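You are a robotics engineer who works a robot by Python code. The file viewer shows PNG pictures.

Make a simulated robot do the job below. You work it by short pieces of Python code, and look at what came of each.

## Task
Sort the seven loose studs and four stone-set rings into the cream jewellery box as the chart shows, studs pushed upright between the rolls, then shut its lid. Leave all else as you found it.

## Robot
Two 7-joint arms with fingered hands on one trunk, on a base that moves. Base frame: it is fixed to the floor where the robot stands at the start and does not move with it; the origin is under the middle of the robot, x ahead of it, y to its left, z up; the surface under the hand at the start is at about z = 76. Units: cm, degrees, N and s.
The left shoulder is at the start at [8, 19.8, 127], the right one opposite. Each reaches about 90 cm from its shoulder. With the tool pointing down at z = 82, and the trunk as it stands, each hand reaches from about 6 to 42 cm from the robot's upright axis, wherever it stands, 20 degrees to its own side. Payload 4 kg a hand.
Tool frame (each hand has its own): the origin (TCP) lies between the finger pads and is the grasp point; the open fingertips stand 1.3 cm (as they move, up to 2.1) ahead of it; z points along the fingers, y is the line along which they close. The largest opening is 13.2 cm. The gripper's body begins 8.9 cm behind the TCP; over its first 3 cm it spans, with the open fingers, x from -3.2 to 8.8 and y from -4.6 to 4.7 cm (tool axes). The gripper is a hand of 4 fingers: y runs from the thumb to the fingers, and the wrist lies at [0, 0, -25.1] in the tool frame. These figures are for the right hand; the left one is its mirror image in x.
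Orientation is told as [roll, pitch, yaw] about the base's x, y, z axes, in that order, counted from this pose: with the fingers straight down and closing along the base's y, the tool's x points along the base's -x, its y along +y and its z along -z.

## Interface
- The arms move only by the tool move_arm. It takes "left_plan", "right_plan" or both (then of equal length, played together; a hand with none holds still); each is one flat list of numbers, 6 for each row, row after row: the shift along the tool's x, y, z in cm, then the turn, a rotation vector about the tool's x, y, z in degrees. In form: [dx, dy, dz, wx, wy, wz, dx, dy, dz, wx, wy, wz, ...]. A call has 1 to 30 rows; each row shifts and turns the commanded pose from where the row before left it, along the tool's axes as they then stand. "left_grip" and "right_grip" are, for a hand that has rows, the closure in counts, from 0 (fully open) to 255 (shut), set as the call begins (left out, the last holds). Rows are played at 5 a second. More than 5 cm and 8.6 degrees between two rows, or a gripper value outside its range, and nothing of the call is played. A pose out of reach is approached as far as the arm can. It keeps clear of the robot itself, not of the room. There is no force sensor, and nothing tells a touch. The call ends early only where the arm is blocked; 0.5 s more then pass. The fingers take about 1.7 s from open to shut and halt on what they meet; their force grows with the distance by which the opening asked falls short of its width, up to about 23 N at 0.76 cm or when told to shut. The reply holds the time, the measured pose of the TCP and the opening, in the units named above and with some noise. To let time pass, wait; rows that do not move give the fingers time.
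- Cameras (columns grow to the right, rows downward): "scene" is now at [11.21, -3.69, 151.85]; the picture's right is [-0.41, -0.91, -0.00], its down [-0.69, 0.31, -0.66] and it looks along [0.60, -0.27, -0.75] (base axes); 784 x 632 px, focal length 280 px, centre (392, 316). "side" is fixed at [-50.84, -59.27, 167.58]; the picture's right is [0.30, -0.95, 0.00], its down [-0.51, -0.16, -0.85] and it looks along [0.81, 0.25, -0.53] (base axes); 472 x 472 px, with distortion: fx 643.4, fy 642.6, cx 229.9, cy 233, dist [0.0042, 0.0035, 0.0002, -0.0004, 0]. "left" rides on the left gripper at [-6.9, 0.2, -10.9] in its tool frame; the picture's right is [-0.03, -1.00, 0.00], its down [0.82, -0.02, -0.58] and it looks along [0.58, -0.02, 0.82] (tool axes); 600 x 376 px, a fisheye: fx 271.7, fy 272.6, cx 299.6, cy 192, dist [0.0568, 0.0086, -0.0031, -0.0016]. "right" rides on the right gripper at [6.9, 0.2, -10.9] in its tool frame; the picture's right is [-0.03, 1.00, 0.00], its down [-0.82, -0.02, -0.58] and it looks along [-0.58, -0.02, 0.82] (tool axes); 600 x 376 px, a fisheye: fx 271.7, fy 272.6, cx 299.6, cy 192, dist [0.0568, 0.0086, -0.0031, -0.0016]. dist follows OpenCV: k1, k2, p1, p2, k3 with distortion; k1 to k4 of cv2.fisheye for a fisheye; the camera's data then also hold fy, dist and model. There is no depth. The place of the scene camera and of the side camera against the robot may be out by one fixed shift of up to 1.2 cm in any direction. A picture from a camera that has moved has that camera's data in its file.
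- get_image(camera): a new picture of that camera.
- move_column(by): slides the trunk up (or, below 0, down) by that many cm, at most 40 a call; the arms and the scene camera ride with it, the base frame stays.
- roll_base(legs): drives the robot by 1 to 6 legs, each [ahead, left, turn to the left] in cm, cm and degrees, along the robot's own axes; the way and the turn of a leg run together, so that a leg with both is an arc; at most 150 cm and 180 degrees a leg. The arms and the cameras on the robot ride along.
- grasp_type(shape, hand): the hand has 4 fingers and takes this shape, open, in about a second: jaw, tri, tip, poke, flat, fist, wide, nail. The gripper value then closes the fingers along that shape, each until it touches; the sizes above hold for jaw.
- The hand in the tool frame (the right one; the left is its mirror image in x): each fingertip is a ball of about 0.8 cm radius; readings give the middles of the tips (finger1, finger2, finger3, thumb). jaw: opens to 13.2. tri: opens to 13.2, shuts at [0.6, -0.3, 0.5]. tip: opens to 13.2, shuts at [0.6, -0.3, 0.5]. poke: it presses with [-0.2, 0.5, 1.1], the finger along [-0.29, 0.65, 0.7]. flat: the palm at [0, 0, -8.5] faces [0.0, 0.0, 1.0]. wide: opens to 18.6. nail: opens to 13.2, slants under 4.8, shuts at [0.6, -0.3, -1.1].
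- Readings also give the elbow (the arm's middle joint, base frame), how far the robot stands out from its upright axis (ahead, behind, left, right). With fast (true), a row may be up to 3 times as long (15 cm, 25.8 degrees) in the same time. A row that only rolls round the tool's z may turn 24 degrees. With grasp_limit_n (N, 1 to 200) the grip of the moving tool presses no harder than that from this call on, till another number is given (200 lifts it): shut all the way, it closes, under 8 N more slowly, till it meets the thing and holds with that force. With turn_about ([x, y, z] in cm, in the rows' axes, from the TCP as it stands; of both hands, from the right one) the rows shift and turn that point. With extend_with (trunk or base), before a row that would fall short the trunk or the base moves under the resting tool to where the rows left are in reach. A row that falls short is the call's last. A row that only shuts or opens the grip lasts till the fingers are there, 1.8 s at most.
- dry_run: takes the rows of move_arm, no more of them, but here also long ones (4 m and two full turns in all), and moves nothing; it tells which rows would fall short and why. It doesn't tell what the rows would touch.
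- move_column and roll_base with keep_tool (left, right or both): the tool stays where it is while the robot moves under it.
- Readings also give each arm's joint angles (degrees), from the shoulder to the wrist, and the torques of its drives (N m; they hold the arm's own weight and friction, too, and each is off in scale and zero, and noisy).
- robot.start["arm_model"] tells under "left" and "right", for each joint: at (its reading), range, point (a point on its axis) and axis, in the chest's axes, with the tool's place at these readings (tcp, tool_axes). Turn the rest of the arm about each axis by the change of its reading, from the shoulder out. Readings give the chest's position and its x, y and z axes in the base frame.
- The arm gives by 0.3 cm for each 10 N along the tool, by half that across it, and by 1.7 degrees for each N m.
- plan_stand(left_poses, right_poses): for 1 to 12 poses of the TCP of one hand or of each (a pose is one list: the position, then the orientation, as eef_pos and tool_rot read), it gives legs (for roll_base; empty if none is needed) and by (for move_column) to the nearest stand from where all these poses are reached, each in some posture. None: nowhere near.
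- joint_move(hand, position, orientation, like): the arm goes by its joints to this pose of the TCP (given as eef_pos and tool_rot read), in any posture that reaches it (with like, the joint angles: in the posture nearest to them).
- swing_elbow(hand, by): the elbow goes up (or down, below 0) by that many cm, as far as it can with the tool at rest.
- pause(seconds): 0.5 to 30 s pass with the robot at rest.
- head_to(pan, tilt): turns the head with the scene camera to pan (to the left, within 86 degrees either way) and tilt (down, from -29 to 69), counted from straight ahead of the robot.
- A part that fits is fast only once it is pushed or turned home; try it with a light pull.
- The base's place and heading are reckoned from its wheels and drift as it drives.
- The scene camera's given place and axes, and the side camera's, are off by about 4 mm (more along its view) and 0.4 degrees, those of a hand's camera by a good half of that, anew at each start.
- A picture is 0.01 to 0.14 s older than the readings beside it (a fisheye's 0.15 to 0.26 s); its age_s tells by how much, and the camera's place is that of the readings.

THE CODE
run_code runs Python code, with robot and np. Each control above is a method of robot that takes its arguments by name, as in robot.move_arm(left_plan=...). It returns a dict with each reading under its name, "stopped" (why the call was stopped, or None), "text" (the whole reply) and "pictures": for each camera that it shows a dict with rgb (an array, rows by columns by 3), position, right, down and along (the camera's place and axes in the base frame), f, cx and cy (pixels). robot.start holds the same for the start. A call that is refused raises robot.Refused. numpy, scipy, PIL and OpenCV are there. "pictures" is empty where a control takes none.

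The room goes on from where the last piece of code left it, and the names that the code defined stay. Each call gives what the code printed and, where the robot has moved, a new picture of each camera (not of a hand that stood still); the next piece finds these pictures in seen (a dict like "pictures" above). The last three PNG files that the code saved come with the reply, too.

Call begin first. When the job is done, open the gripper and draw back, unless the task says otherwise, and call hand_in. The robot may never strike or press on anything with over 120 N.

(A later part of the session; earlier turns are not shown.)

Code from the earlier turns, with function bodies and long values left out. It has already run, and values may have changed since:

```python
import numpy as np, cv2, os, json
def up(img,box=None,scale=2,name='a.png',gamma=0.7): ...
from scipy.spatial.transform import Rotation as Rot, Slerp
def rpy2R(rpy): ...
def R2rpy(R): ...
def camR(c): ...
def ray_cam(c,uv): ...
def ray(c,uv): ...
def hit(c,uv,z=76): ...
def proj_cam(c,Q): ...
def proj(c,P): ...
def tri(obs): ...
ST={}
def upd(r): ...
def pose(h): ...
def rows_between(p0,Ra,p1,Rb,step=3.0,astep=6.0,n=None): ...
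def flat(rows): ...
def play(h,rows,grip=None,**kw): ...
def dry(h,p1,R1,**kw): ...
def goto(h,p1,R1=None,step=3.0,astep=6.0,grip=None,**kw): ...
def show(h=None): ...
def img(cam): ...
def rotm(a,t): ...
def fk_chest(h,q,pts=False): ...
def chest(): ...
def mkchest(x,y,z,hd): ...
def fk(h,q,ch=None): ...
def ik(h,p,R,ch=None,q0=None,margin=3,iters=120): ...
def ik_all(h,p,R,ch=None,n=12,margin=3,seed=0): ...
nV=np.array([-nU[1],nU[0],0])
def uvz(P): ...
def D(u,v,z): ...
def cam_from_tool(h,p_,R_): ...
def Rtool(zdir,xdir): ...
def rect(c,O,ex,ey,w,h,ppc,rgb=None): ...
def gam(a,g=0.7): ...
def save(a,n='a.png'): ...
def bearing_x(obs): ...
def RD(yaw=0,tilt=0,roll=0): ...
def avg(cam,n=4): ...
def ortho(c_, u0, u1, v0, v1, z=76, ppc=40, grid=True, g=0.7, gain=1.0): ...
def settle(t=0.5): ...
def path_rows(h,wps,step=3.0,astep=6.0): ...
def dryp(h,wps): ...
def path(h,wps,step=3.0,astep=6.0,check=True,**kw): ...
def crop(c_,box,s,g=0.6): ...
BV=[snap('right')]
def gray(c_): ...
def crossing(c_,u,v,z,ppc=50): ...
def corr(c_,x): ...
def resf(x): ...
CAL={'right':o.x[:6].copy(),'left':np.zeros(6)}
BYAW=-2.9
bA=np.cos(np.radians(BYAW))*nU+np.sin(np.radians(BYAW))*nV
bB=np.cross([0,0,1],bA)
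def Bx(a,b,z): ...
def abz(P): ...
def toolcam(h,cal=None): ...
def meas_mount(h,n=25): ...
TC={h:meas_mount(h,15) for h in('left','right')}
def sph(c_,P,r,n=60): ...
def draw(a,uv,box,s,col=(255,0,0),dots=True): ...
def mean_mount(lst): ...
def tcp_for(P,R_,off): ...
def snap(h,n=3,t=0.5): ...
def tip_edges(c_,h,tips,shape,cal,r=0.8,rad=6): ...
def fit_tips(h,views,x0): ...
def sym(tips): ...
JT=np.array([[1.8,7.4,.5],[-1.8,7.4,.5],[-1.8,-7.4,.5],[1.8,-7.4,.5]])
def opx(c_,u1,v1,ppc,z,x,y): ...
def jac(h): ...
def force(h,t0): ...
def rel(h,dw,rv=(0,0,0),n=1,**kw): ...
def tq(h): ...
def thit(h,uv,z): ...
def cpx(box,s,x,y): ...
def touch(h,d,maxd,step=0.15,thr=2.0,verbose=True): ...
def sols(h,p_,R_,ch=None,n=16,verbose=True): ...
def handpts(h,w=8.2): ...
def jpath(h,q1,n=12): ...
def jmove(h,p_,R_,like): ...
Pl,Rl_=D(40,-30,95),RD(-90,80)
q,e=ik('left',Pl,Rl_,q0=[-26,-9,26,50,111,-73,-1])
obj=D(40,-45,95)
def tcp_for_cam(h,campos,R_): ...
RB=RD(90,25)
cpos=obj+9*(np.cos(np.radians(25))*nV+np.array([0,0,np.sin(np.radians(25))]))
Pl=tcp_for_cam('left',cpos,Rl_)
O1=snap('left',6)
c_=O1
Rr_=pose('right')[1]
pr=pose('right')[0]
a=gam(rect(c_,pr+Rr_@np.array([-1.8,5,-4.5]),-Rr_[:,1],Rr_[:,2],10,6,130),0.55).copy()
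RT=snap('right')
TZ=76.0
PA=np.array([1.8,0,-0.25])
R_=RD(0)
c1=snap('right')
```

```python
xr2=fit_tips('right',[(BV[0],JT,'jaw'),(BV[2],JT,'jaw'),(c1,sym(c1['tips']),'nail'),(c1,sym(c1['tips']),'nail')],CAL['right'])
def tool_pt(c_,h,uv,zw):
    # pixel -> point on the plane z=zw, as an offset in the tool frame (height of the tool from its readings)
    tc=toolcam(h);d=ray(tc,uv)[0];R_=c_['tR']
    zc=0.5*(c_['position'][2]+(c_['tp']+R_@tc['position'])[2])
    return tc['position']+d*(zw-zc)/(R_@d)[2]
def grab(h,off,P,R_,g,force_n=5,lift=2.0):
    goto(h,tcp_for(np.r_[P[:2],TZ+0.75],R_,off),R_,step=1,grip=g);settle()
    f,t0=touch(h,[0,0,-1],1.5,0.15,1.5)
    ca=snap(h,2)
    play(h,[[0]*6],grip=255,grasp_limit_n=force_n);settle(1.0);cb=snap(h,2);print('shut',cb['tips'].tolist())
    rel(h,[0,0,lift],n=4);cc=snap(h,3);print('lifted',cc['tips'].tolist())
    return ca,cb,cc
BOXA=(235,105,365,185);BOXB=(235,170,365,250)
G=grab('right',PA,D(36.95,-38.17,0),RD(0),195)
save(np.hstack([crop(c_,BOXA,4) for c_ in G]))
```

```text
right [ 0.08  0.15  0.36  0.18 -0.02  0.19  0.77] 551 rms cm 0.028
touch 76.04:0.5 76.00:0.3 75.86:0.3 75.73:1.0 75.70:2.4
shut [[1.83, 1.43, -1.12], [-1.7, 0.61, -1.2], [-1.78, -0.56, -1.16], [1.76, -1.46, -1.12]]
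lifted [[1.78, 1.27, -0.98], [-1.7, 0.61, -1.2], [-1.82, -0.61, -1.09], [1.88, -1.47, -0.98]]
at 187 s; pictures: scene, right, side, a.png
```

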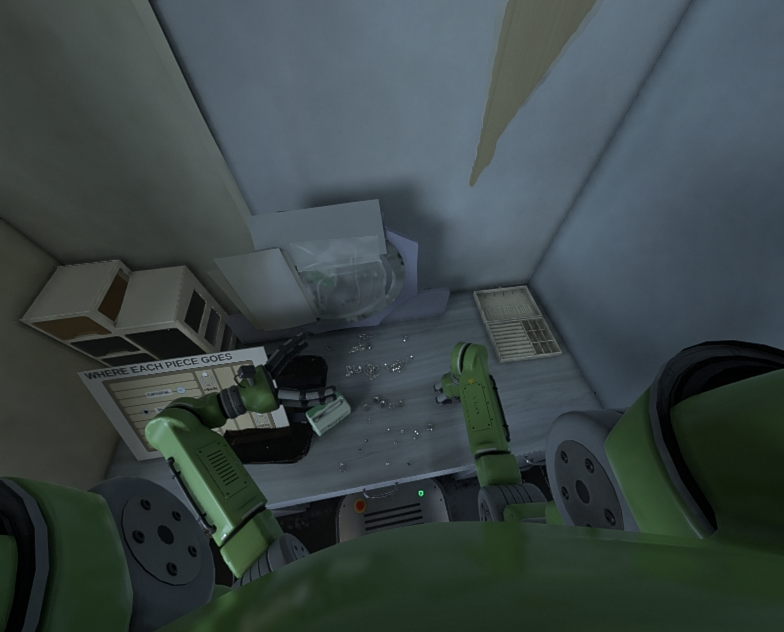

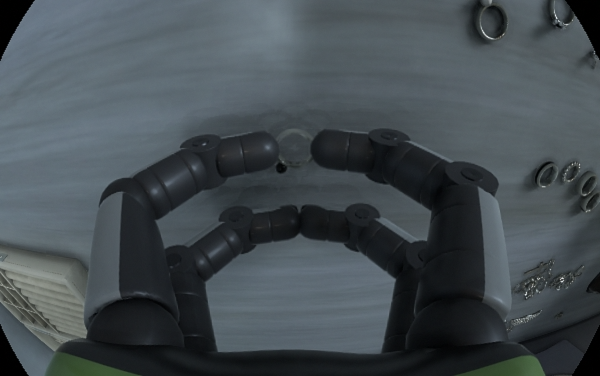

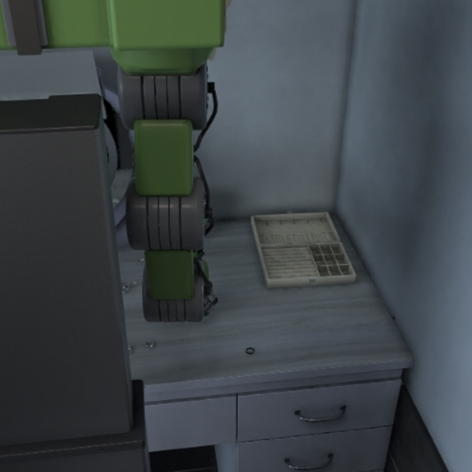

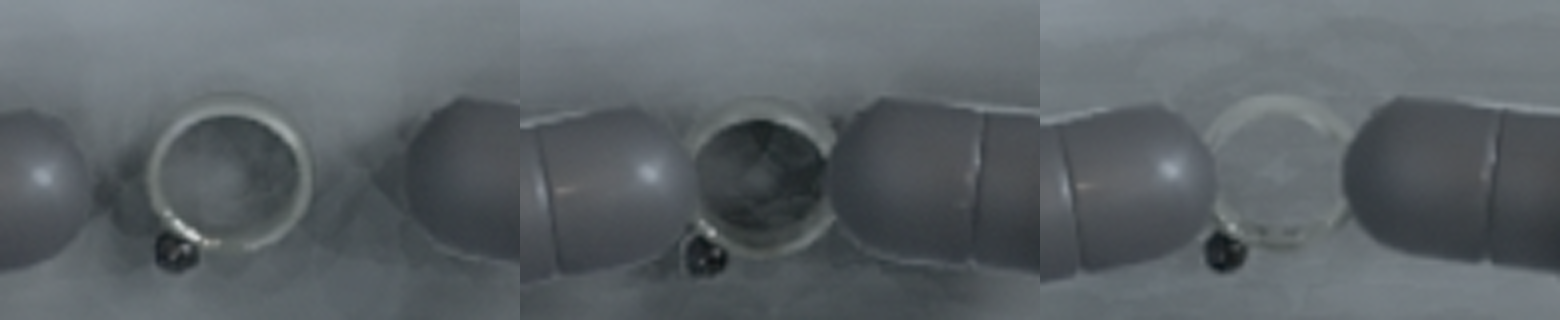

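```python
CAL['right']=np.array([0.09,0.12,0.36,0.13,-0.04,0.19])
RC=RD(-90+BYAW,30)
for nm,(a_,b_) in dict(K=(0,0),P=(4.67,2.75),F=(4.67,-2.75),C=(-4.67,-2.75)).items():
    for zc in (139,133,128):
        q,e=ik('right',tcp_for(Bx(a_,b_,79),RC,PA),RC,mkchest(*chest()[0][:2],zc,24.5),q0=[23,17,16,52,125,88,136],margin=4)
        print(nm,zc,q.round(0),round(e,2))
```

```text
K 139 [ 33.  48.  -6.  22. 131.  62. 150.] 0.01
K 133 [ 33.  31.  11.  41. 129.  82. 132.] 0.0
K 128 [ 33.  26.  19.  48. 126.  92. 124.] 0.0
P 139 [ 29.  49.  -8.  27. 132.  66. 150.] 2.02
P 133 [ 29.  44.   3.  29. 129.  77. 142.] 0.0
P 128 [ 29.  36.  13.  39. 126.  90. 131.] 0.0
F 139 [ 34.  49.  -8.  27. 136.  63. 144.] 3.95
F 133 [ 34.  52.  -7.  30. 132.  71. 140.] 1.13
F 128 [ 33.  49.   4.  28. 130.  79. 135.] 0.0
C 139 [ 39.  32.   5.  37. 133.  68. 137.] 0.01
C 133 [ 39.  23.  16.  48. 131.  83. 125.] 0.0
C 128 [ 39.  19.  23.  54. 128.  93. 117.] 0.0
at 187 s; pictures: none, as the robot has not moved
```

```python
path('right',[(D(40,-42,92),RD(-20,5))],step=2)
upd(robot.move_column(by=128-ST['chest position'][2]));show();print(ST['chest position'])
path('right',[(D(46,-55,86),RD(-60,20)),(tcp_for(Bx(0,0,84),RC,PA),RC),(tcp_for(Bx(0,0,80.3),RC,PA),RC)],step=2.5)
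c2=snap('right');show('right');print(ST['chest position'],ST['right_fingertips'])
def boxlines(z=78.2):
    Ls=[]
    for a_ in(-2.345,2.345): Ls.append([Bx(a_,b_,z) for b_ in np.arange(-4,4.01,0.25)])
    for b_ in(-1.375,1.375): Ls.append([Bx(a_,b_,z) for a_ in np.arange(-6.9,6.91,0.25)])
    return np.concatenate(Ls)
box=(170,60,430,240);a=crop(c2,box,5,0.8);draw(a,proj(c2,boxlines()),box,5);save(a)
```

```text
left [39.03, 14.89, 95.66] [0.3, -79.8, -43.0] w 13.11 q [35.4, -40.9, 48.9, 90.5, 129.2, -131.0, 53.9] elb [5.36, 5.12, 99.23]
right [54.14, -21.08, 80.94] [0.2, -5.0, 5.5] w 0.44 q [14.3, -32.5, 45.5, 98.5, 129.1, 135.6, 44.0] elb [22.73, -26.68, 98.35]
[8.92, -11.81, 128.01]
right [80.24, -46.31, 81.27] [-0.1, -29.9, -68.1] w 0.44 q [33.7, 26.4, 14.0, 57.6, 124.0, 98.9, 118.7] elb [45.08, -29.69, 102.23]
[9.09, -11.74, 128.01] [[1.78, 1.27, -0.98], [-1.82, 0.56, -1.06], [-1.82, -0.61, -1.09], [1.76, -1.3, -1.03]]
at 196 s; pictures: scene, right, left, side, a.png
```

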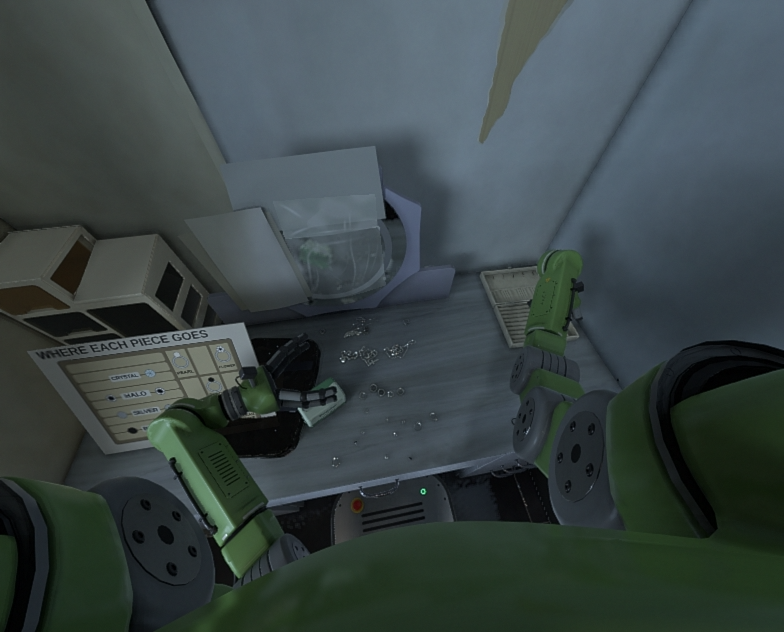

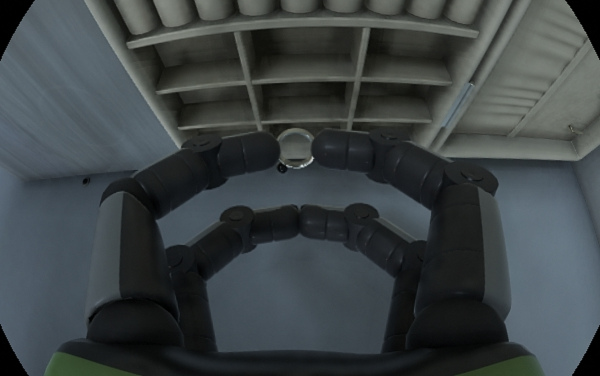

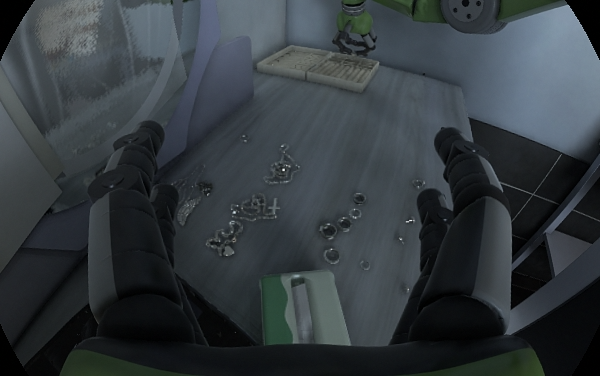

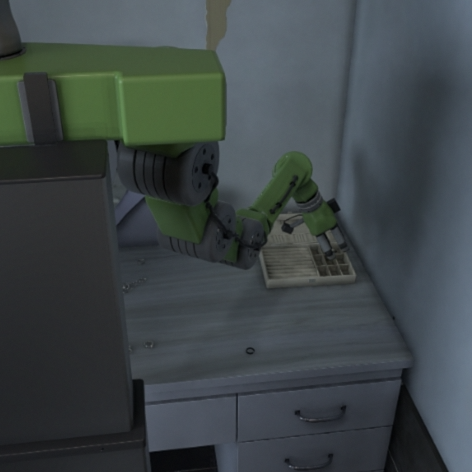

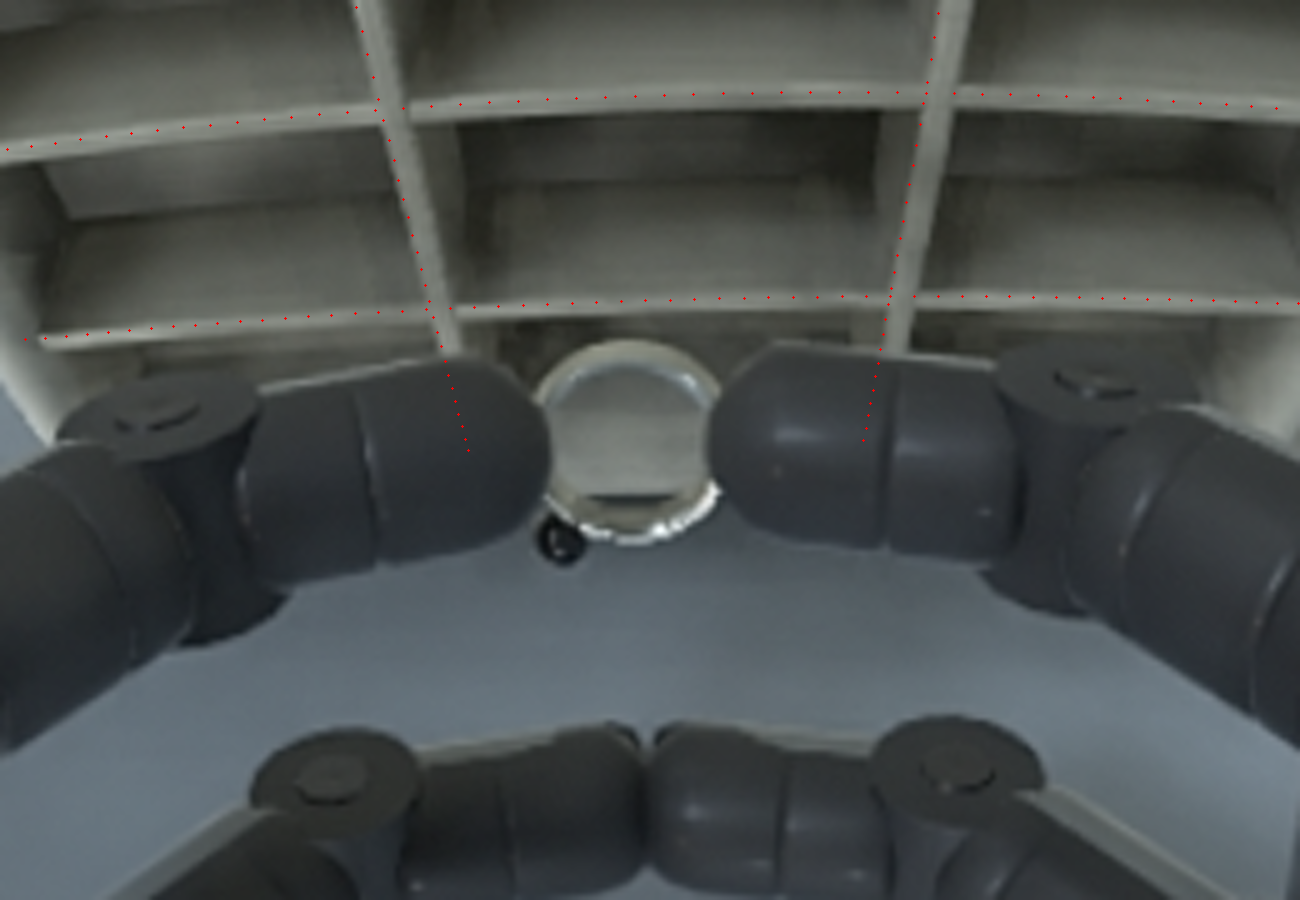

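```python
def drop(a_,b_,z,g=205):
    goto('right',tcp_for(Bx(a_,b_,z),RC,PA),RC,step=0.8);c3=snap('right',2)
    print('at',abz(c3['tp']+c3['tR']@PA))
    play('right',[[0]*6],grip=g);settle(1.0)
    rel('right',[0,0,3],n=3)
    Rv=RD(-90+BYAW,12)
    goto('right',tcp_for_cam('right',Bx(a_*0.5,b_+3.0,92.5),Rv),Rv);c4=snap('right',4)
    return c3,c4
def orthoB(c_,a0,a1,b0,b1,z,ppc,g=0.8,gain=1.2):
    a=gam(gain*rect(c_,Bx(a1,b1,z),-bB,-bA,b1-b0,a1-a0,ppc),g).copy()
    for u in range(int(np.ceil(a0)),int(np.floor(a1))+1):
        y=int((a1-u)*ppc);cv2.line(a,(0,y),(8,y),(255,255,0),1);cv2.putText(a,str(u),(10,y+4),0,0.4,(255,255,0),1)
    for v in range(int(np.ceil(b0)),int(np.floor(b1))+1):
        x=int((b1-v)*ppc);cv2.line(a,(x,0),(x,8),(255,255,0),1);cv2.putText(a,str(v),(x-8,20),0,0.4,(255,255,0),1)
    return a
c3,c4=drop(0.1,0.1,78.65)
save(orthoB(c4,-8,8,-6,6,77,45));show('right')
```

```text
at [ 0.2  -0.11 78.53]
right [82.2, -50.4, 83.27] [0.0, -12.2, -68.0] w 2.54 q [43.4, 47.2, 7.9, 38.3, 138.6, 102.9, 107.3] elb [50.83, -35.73, 109.84]
at 203 s; pictures: scene, right, side, a.png
```

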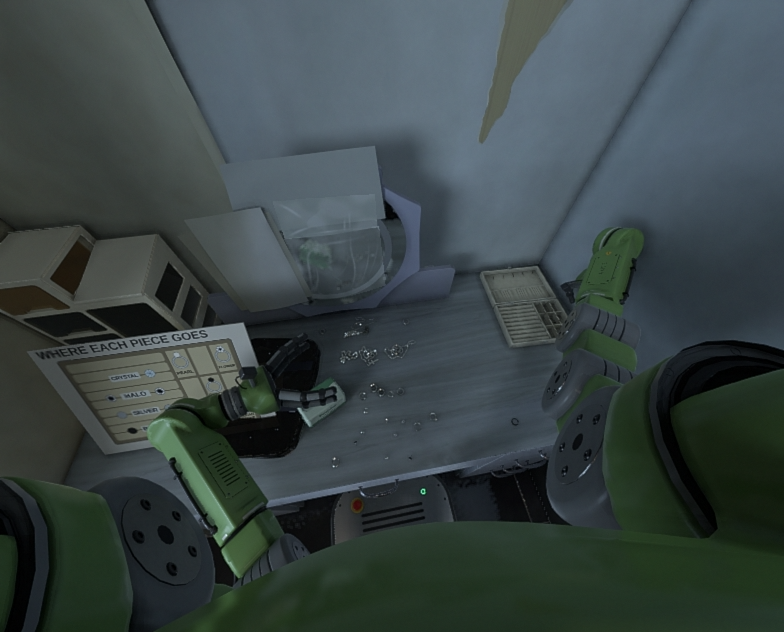

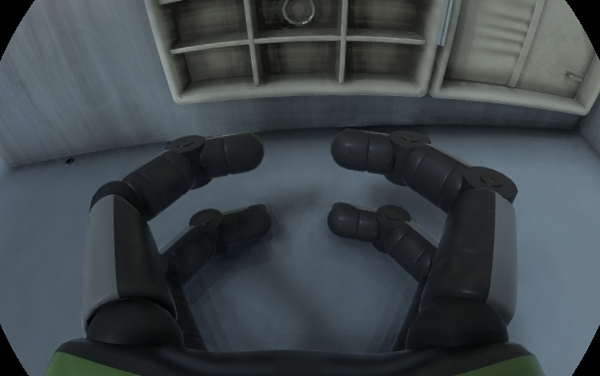

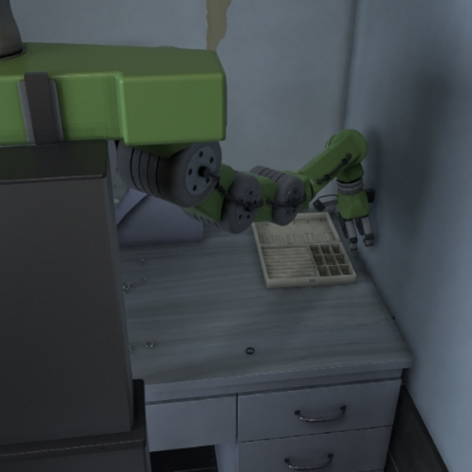

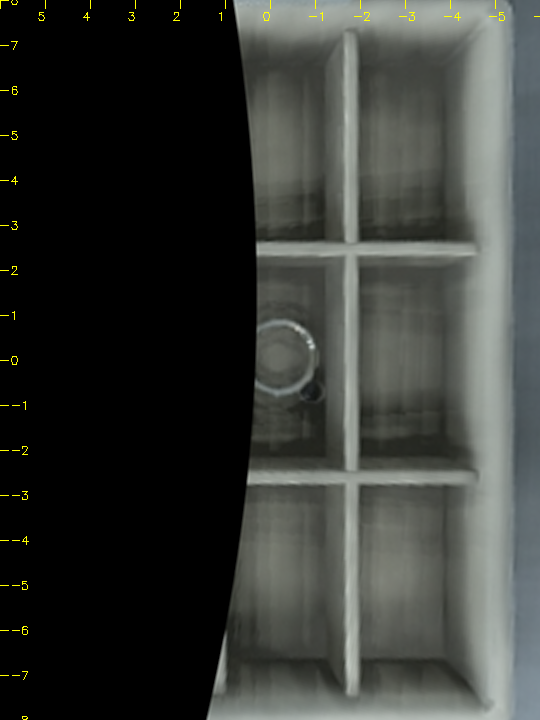

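```python
t1=tq('right');print(t1,uvz(pose('right')[0]))
rel('right',0.8*nV);settle();print(tq('right'),force('right',t1))
rel('right',0.8*nV);settle();print(tq('right'),force('right',t1))
print('wall foot',uvz(hit(c4,[(300,128),(200,133),(400,127),(68,161)],76)))
R_=RD(0)
path('right',[(D(48,-62,86),RD(-60,10)),(D(38,-40,84),RD(-20,0)),(tcp_for(D(31.5,-28.9,79.5),R_,PA),R_)],grip=190)
c1=snap('right');show('right');save(ortho(c1,26,36,-33,-21,76.2,80))
```

```text
[-0.95 19.72 16.7   6.86 -0.33 -0.18  0.05] [ 53.2  -80.42  83.27]
[-1.01 19.38 16.66  7.   -0.2  -0.18  0.09] [-0.35 -0.18  0.27]
[-1.13 19.07 16.71  7.12 -0.25 -0.15  0.06] [-0.13 -0.27  0.08]
wall foot [[ 53.09 -82.76  76.  ]
 [ 45.64 -82.35  76.  ]
 [ 60.46 -83.09  76.  ]
 [ 30.72 -83.14  76.  ]]
right [42.32, -12.18, 79.08] [-0.2, 0.0, 25.1] w 3.12 q [-14.0, -39.8, 40.0, 108.3, 126.3, 139.3, 50.0] elb [18.55, -30.77, 98.23]
at 211 s; pictures: scene, right, side, a.png
```

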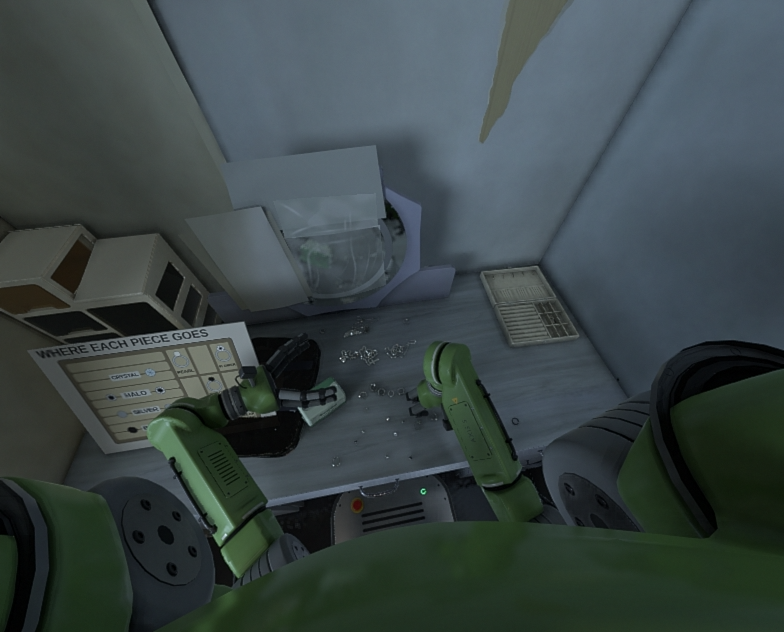

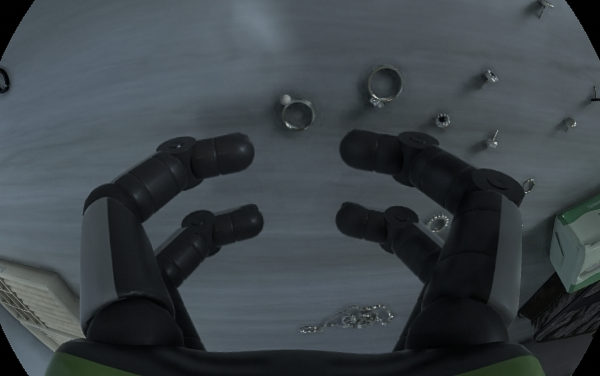

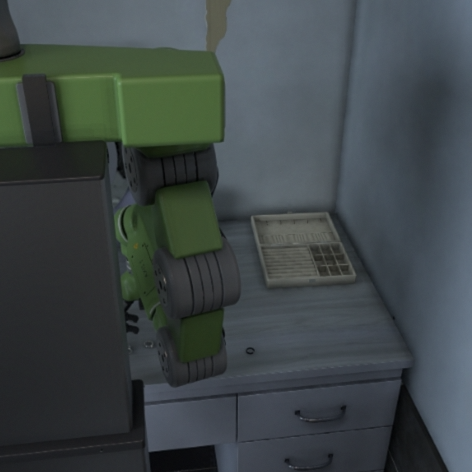

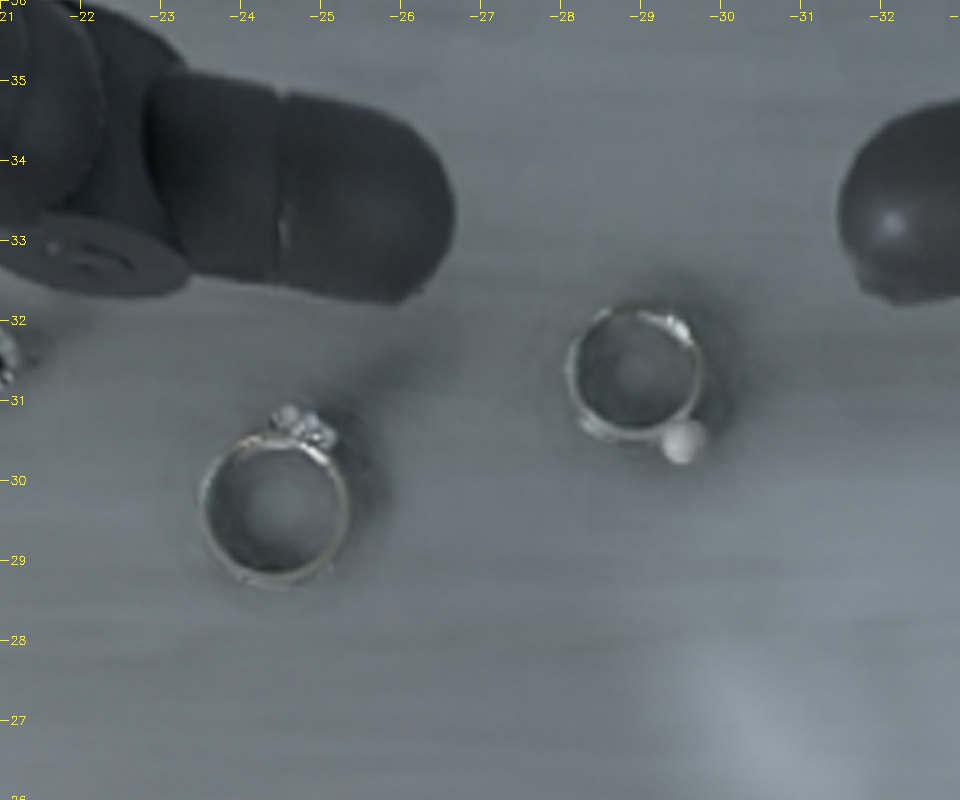

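```python
def nailpts(h):
    sg=1 if h=='right' else -1
    pts=[[x,y,z] for x in(-2.7,2.7) for y,z in((0,-1.1),(5,-1.7),(-5,-1.7),(6.8,-5),(-6.8,-5))]+[[sg*x,y,z] for x in(-3.2,8.8) for y in(-4.7,4.7) for z in(-8.9,-12)]+[[-sg*5.5,0,-13]]+[[5.5*np.cos(t),5.5*np.sin(t),z] for t in np.arange(0,6.28,0.785) for z in(-22,-28)]
    return np.array(pts,float)
_path=path
def path(h,wps,step=3.0,astep=6.0,check=True,**kw):
    p0,Ra=pose(h);pts=nailpts(h) if ST[h+'_shape']=='nail' else handpts(h)
    for r_ in path_rows(h,wps,step,astep):
        p0=p0+Ra@np.array(r_[:3]);Ra=Ra@Rot.from_rotvec(np.radians(r_[3:])).as_matrix()
        U=uvz(p0+pts@Ra.T)
        if U[:,1].min()<-82.3 or U[:,0].max()>80.5: raise RuntimeError('wall %s %s'%(U[:,1].min(),U[:,0].max()))
    r=_path(h,wps,step,astep,check,**kw)
    if r.get('stopped'): raise RuntimeError('stopped')
    return r
path('right',[(tcp_for(D(31.35,-28.95,78),RD(-10),PA),RD(-10))])
G=grab('right',PA,D(31.35,-28.95,0),RD(-10),194)
save(np.hstack([crop(c_,BOXA,4) for c_ in G]))
```

```text
touch 76.05:-0.1 75.84:0.0 75.70:-0.3 75.65:2.2
shut [[1.79, 1.2, -1.05], [-1.86, 0.55, -1.17], [-1.78, -0.53, -1.21], [1.81, -1.62, -1.09]]
lifted [[1.79, 1.2, -1.05], [-1.86, 0.55, -1.17], [-1.78, -0.53, -1.21], [1.81, -1.62, -1.09]]
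at 222 s; pictures: scene, right, side, a.png
```

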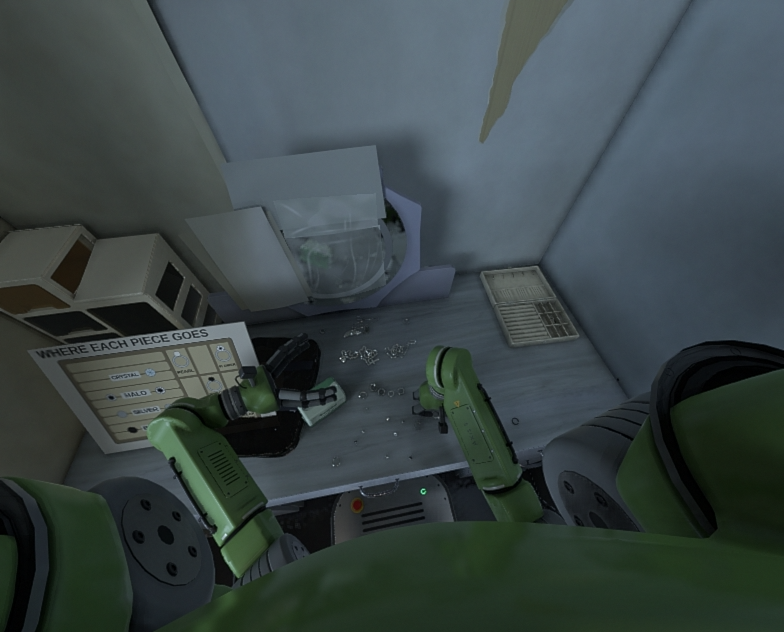

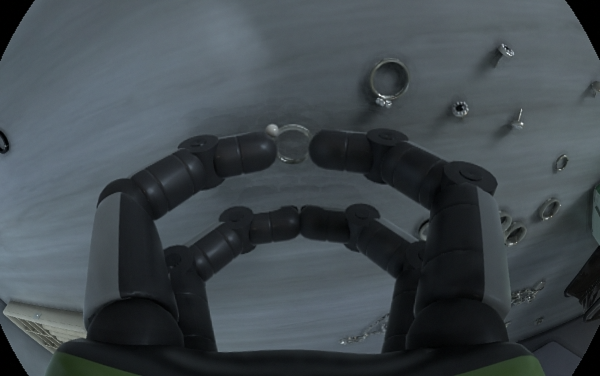

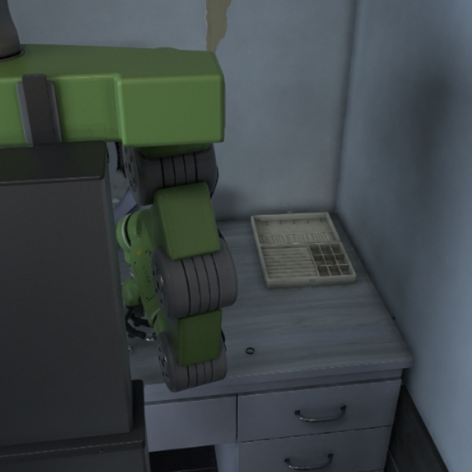

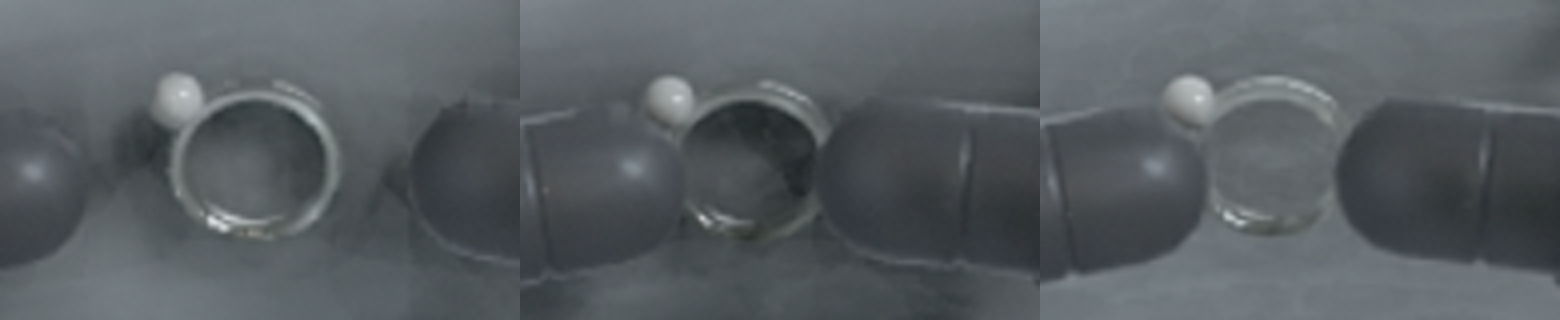

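```python
def to_comp(a_,b_):
    p0,R0_=pose('right')
    path('right',[(np.r_[p0[:2],83],R0_),(D(40,-42,85),RD(-30,5)),(D(46,-55,85),RD(-60,20)),(tcp_for(Bx(a_,b_,83),RC,PA),RC),(tcp_for(Bx(a_,b_,80.3),RC,PA),RC)],step=2.5)
def drop(a_,b_,z,g=205):
    goto('right',tcp_for(Bx(a_,b_,z),RC,PA),RC,step=0.8);c3=snap('right',2)
    print('at',abz(c3['tp']+c3['tR']@PA),c3['tips'][[0,3],1])
    play('right',[[0]*6],grip=g);settle(1.0)
    rel('right',[0,0,4],n=3)
    Rv=RD(-30,12)
    path('right',[(Bx(a_-1,5,85),RD(-60,20)),(Bx(min(a_,2),3.0,85),Rv)]);c4=snap('right',4)
    return c3,c4
to_comp(4.7,2.62)
c3,c4=drop(4.7,2.62,79.0)
save(np.hstack([orthoB(c4,-8,8,-6,6,77,45),crop(c3,(210,40,390,220),4,0.8)]));show('right')
```

```text
at [ 4.69  2.41 79.15] [ 1.2  -1.53]
right [81.01, -41.28, 85.12] [-0.2, -11.9, -5.1] w 2.41 q [40.1, 28.0, 21.2, 57.3, 143.2, 116.1, 41.2] elb [46.58, -32.63, 104.56]
at 237 s; pictures: scene, right, side, a.png
```

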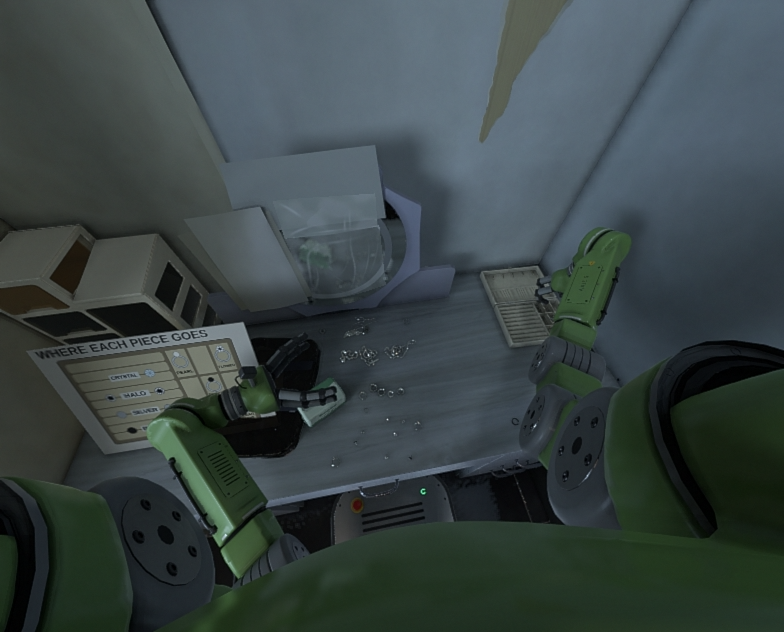

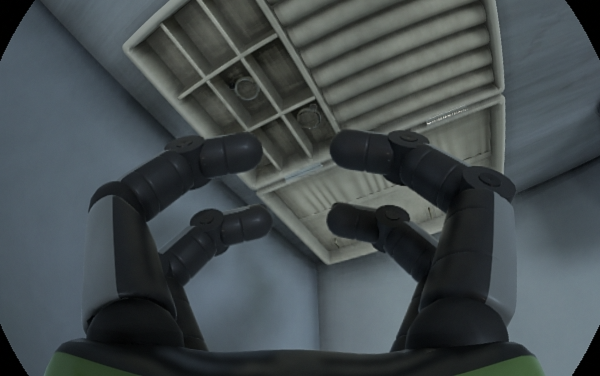

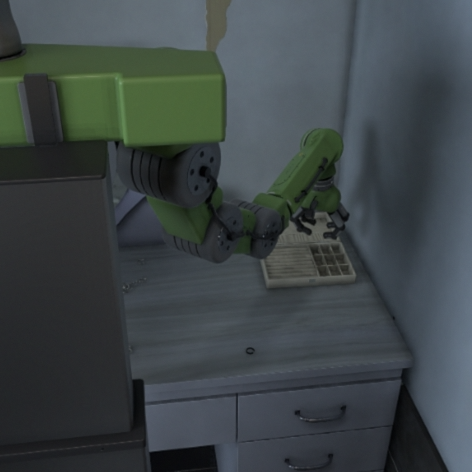

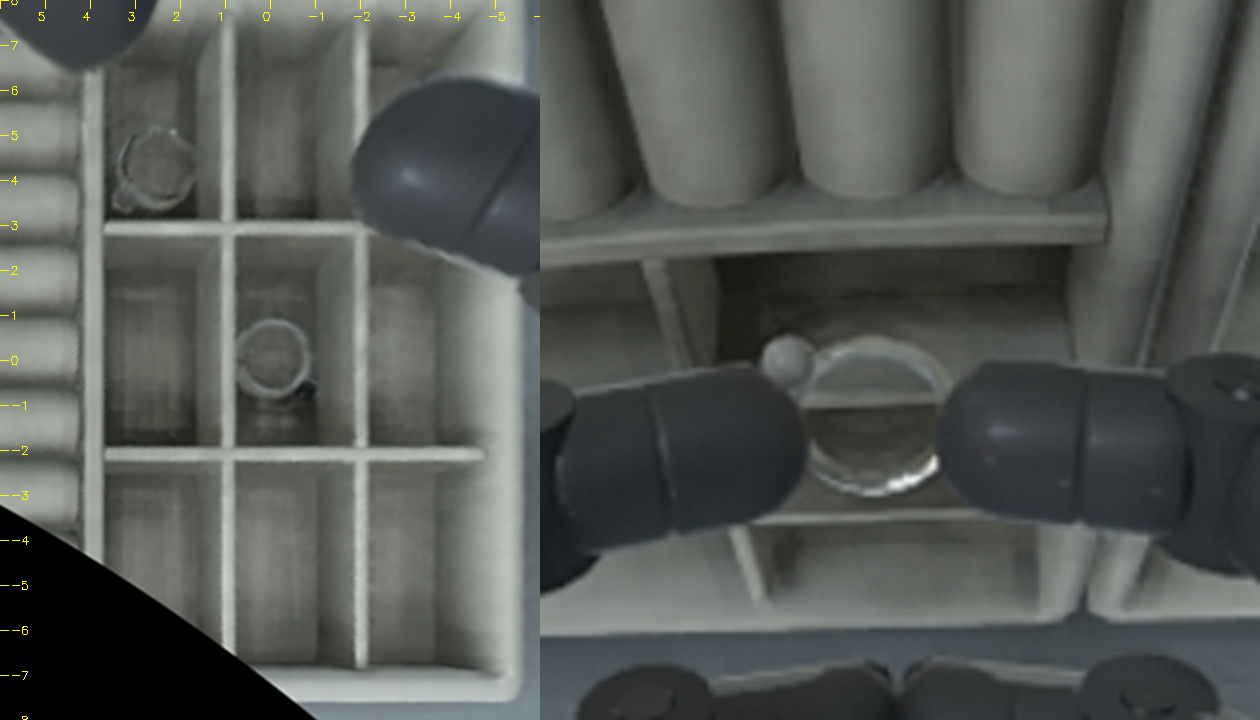

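```python
def from_box(P,R_,off,z=79.5,g=None):
    path('right',[(D(48,-60,86),RD(-30,10)),(D(38,-40,85),RD(-30,0)),(tcp_for(np.r_[P[:2],84],R_,off),R_),(tcp_for(np.r_[P[:2],z],R_,off),R_)],grip=g)
R_=RD(-57)
from_box(D(29.65,-24.43,0),R_,PA,78.5,200)
c1=snap('right');show('right');save(ortho(c1,26,35,-29,-17,76.25,70))
```

```text
right [38.4, -10.55, 78.47] [0.1, 0.2, -31.9] w 2.8 q [-23.7, -35.3, 25.6, 117.3, 128.3, 137.1, 118.4] elb [18.32, -33.32, 97.96]
at 242 s; pictures: scene, right, side, a.png
```

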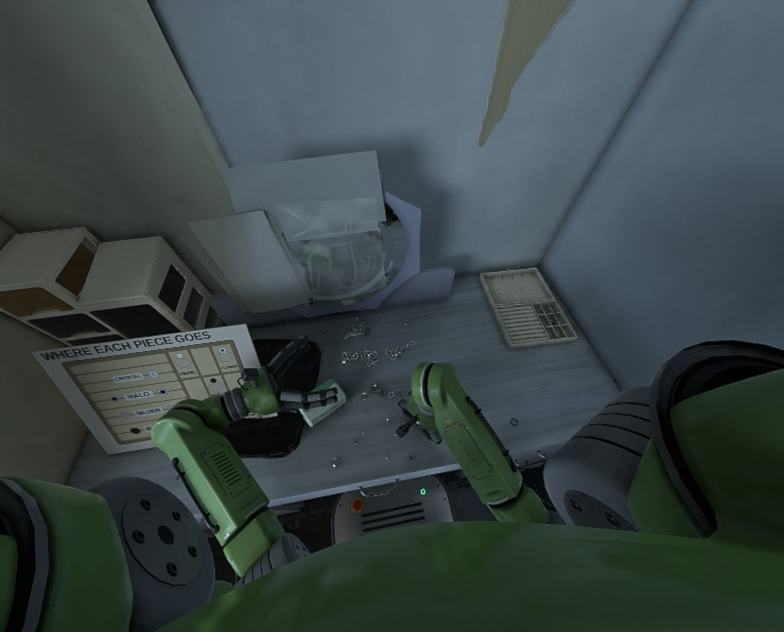

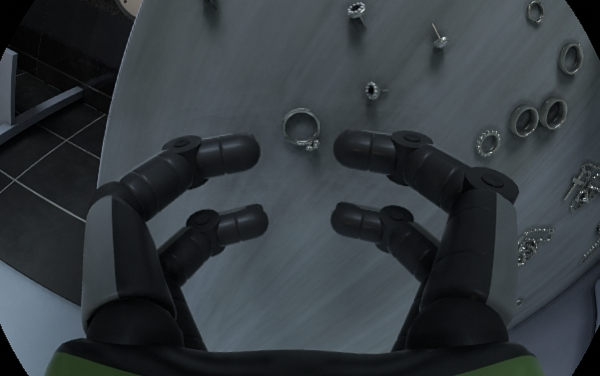

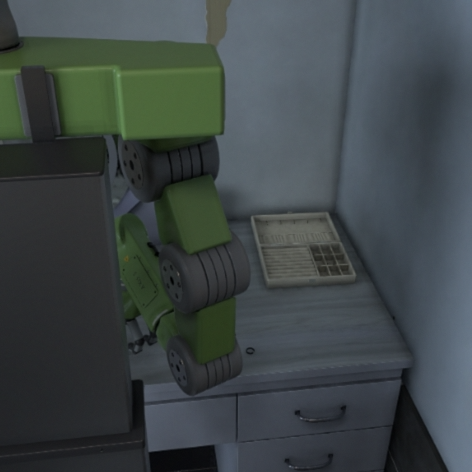

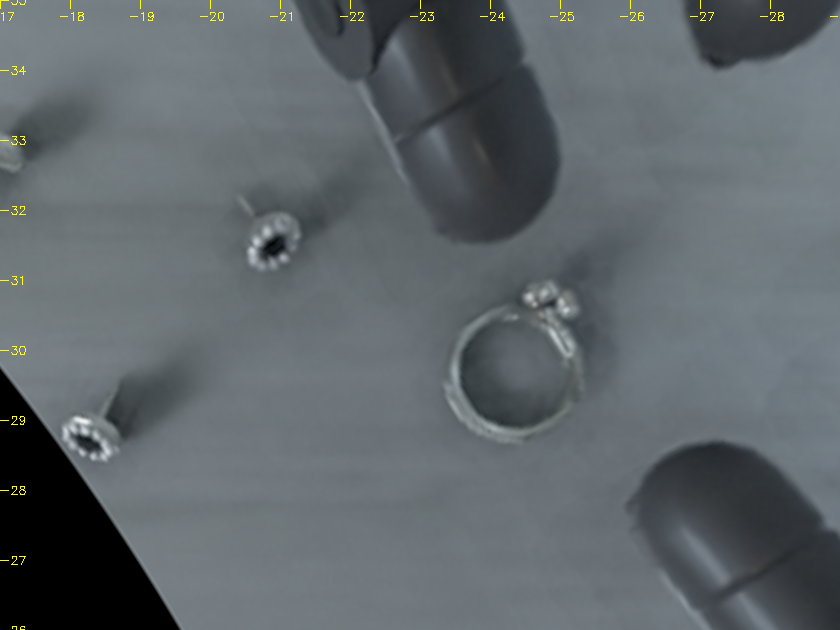

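```python
G=grab('right',PA,D(29.65,-24.35,0),RD(-55),200)
save(np.hstack([crop(c_,BOXA,4) for c_ in G]))
```

```text
touch 76.16:0.5 75.90:-0.5 75.69:0.9 75.79:4.5
shut [[1.73, 1.36, -1.05], [-1.82, 0.56, -1.27], [-1.83, -0.56, -1.16], [1.89, -1.57, -1.08]]
lifted [[1.73, 1.36, -1.05], [-1.82, 0.56, -1.27], [-1.83, -0.56, -1.16], [1.89, -1.57, -1.08]]
at 253 s; pictures: scene, right, side, a.png
```

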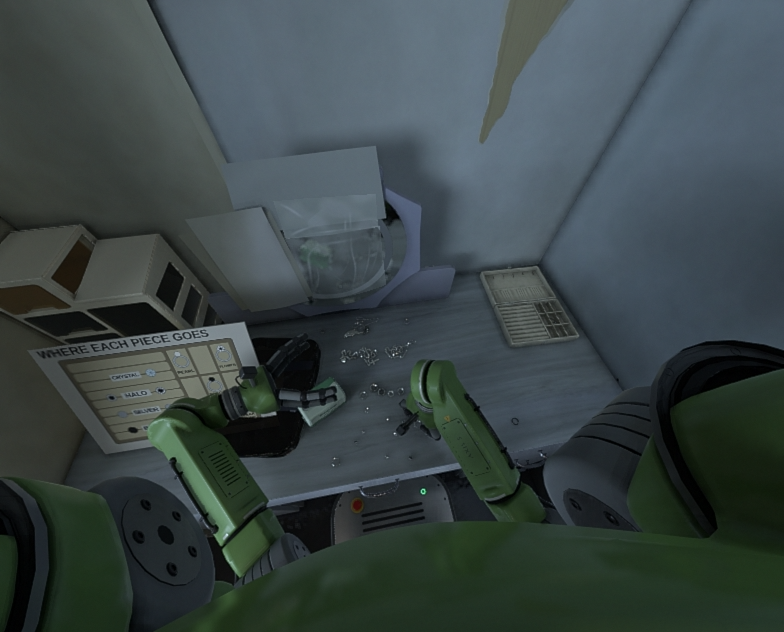

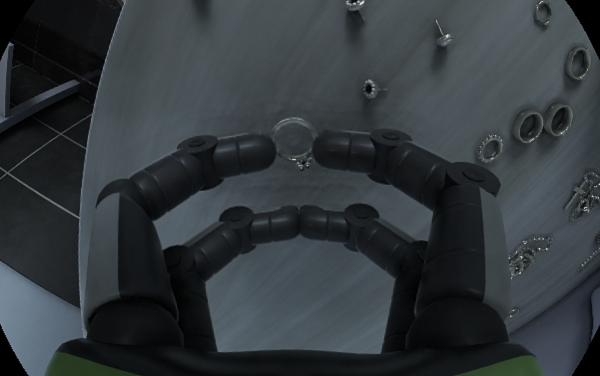

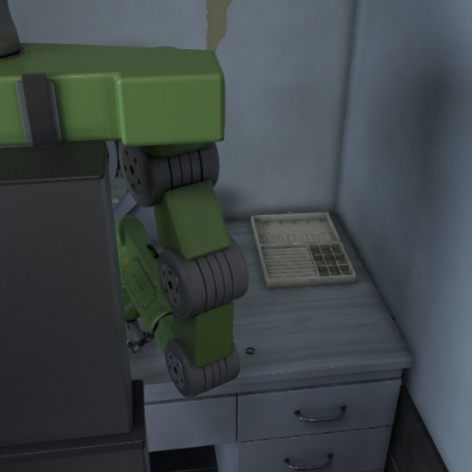

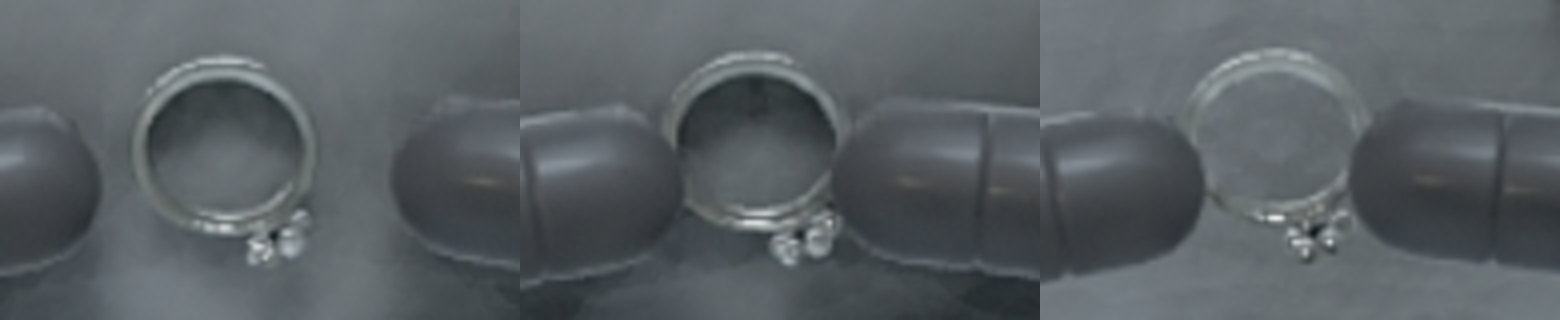

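```python
def best_pose(h):
    p_,R_=pose(h);c_=img(h)
    p2=np.array(c_['position'])-R_@TC[h][0]
    return 0.5*(p_+p2),R_
def fine(h,off,P,R_,n=2,tol=0.08,step=0.8):
    goto(h,tcp_for(P,R_,off),R_,step=step);settle()
    for i in range(n):
        p_,Rm=best_pose(h);e=np.array(P)-(p_+Rm@np.array(off))
        if np.linalg.norm(e)<tol*1.7: break
        rel(h,e*(0.85 if i==0 else 0.6));settle()
    p_,Rm=best_pose(h);return p_+Rm@np.array(off)
def drop(a_,b_,z,g=205):
    print('at',abz(fine('right',PA,Bx(a_,b_,z),RC)));c3=snap('right',2)
    play('right',[[0]*6],grip=g);settle(1.0)
    rel('right',[0,0,4],n=3)
    Rv=RD(-30,12)
    path('right',[(Bx(a_-1,5,85),RD(-60,20)),(Bx(min(a_,0),1.5,85),Rv)]);c4=snap('right',4)
    return c3,c4
to_comp(4.7,-2.7)
c3,c4=drop(4.7,-2.83,79.05,200)
save(np.hstack([orthoB(c4,-8,8,-6,6,77,45),crop(c3,(210,40,390,220),4,0.8)]));show('right')
```

```text
at [ 4.63 -2.82 78.98]
right [79.41, -43.34, 85.02] [0.2, -11.9, -5.1] w 2.76 q [43.0, 24.3, 25.7, 56.5, 144.1, 116.4, 38.3] elb [45.47, -33.66, 104.66]
at 272 s; pictures: scene, right, side, a.png
```

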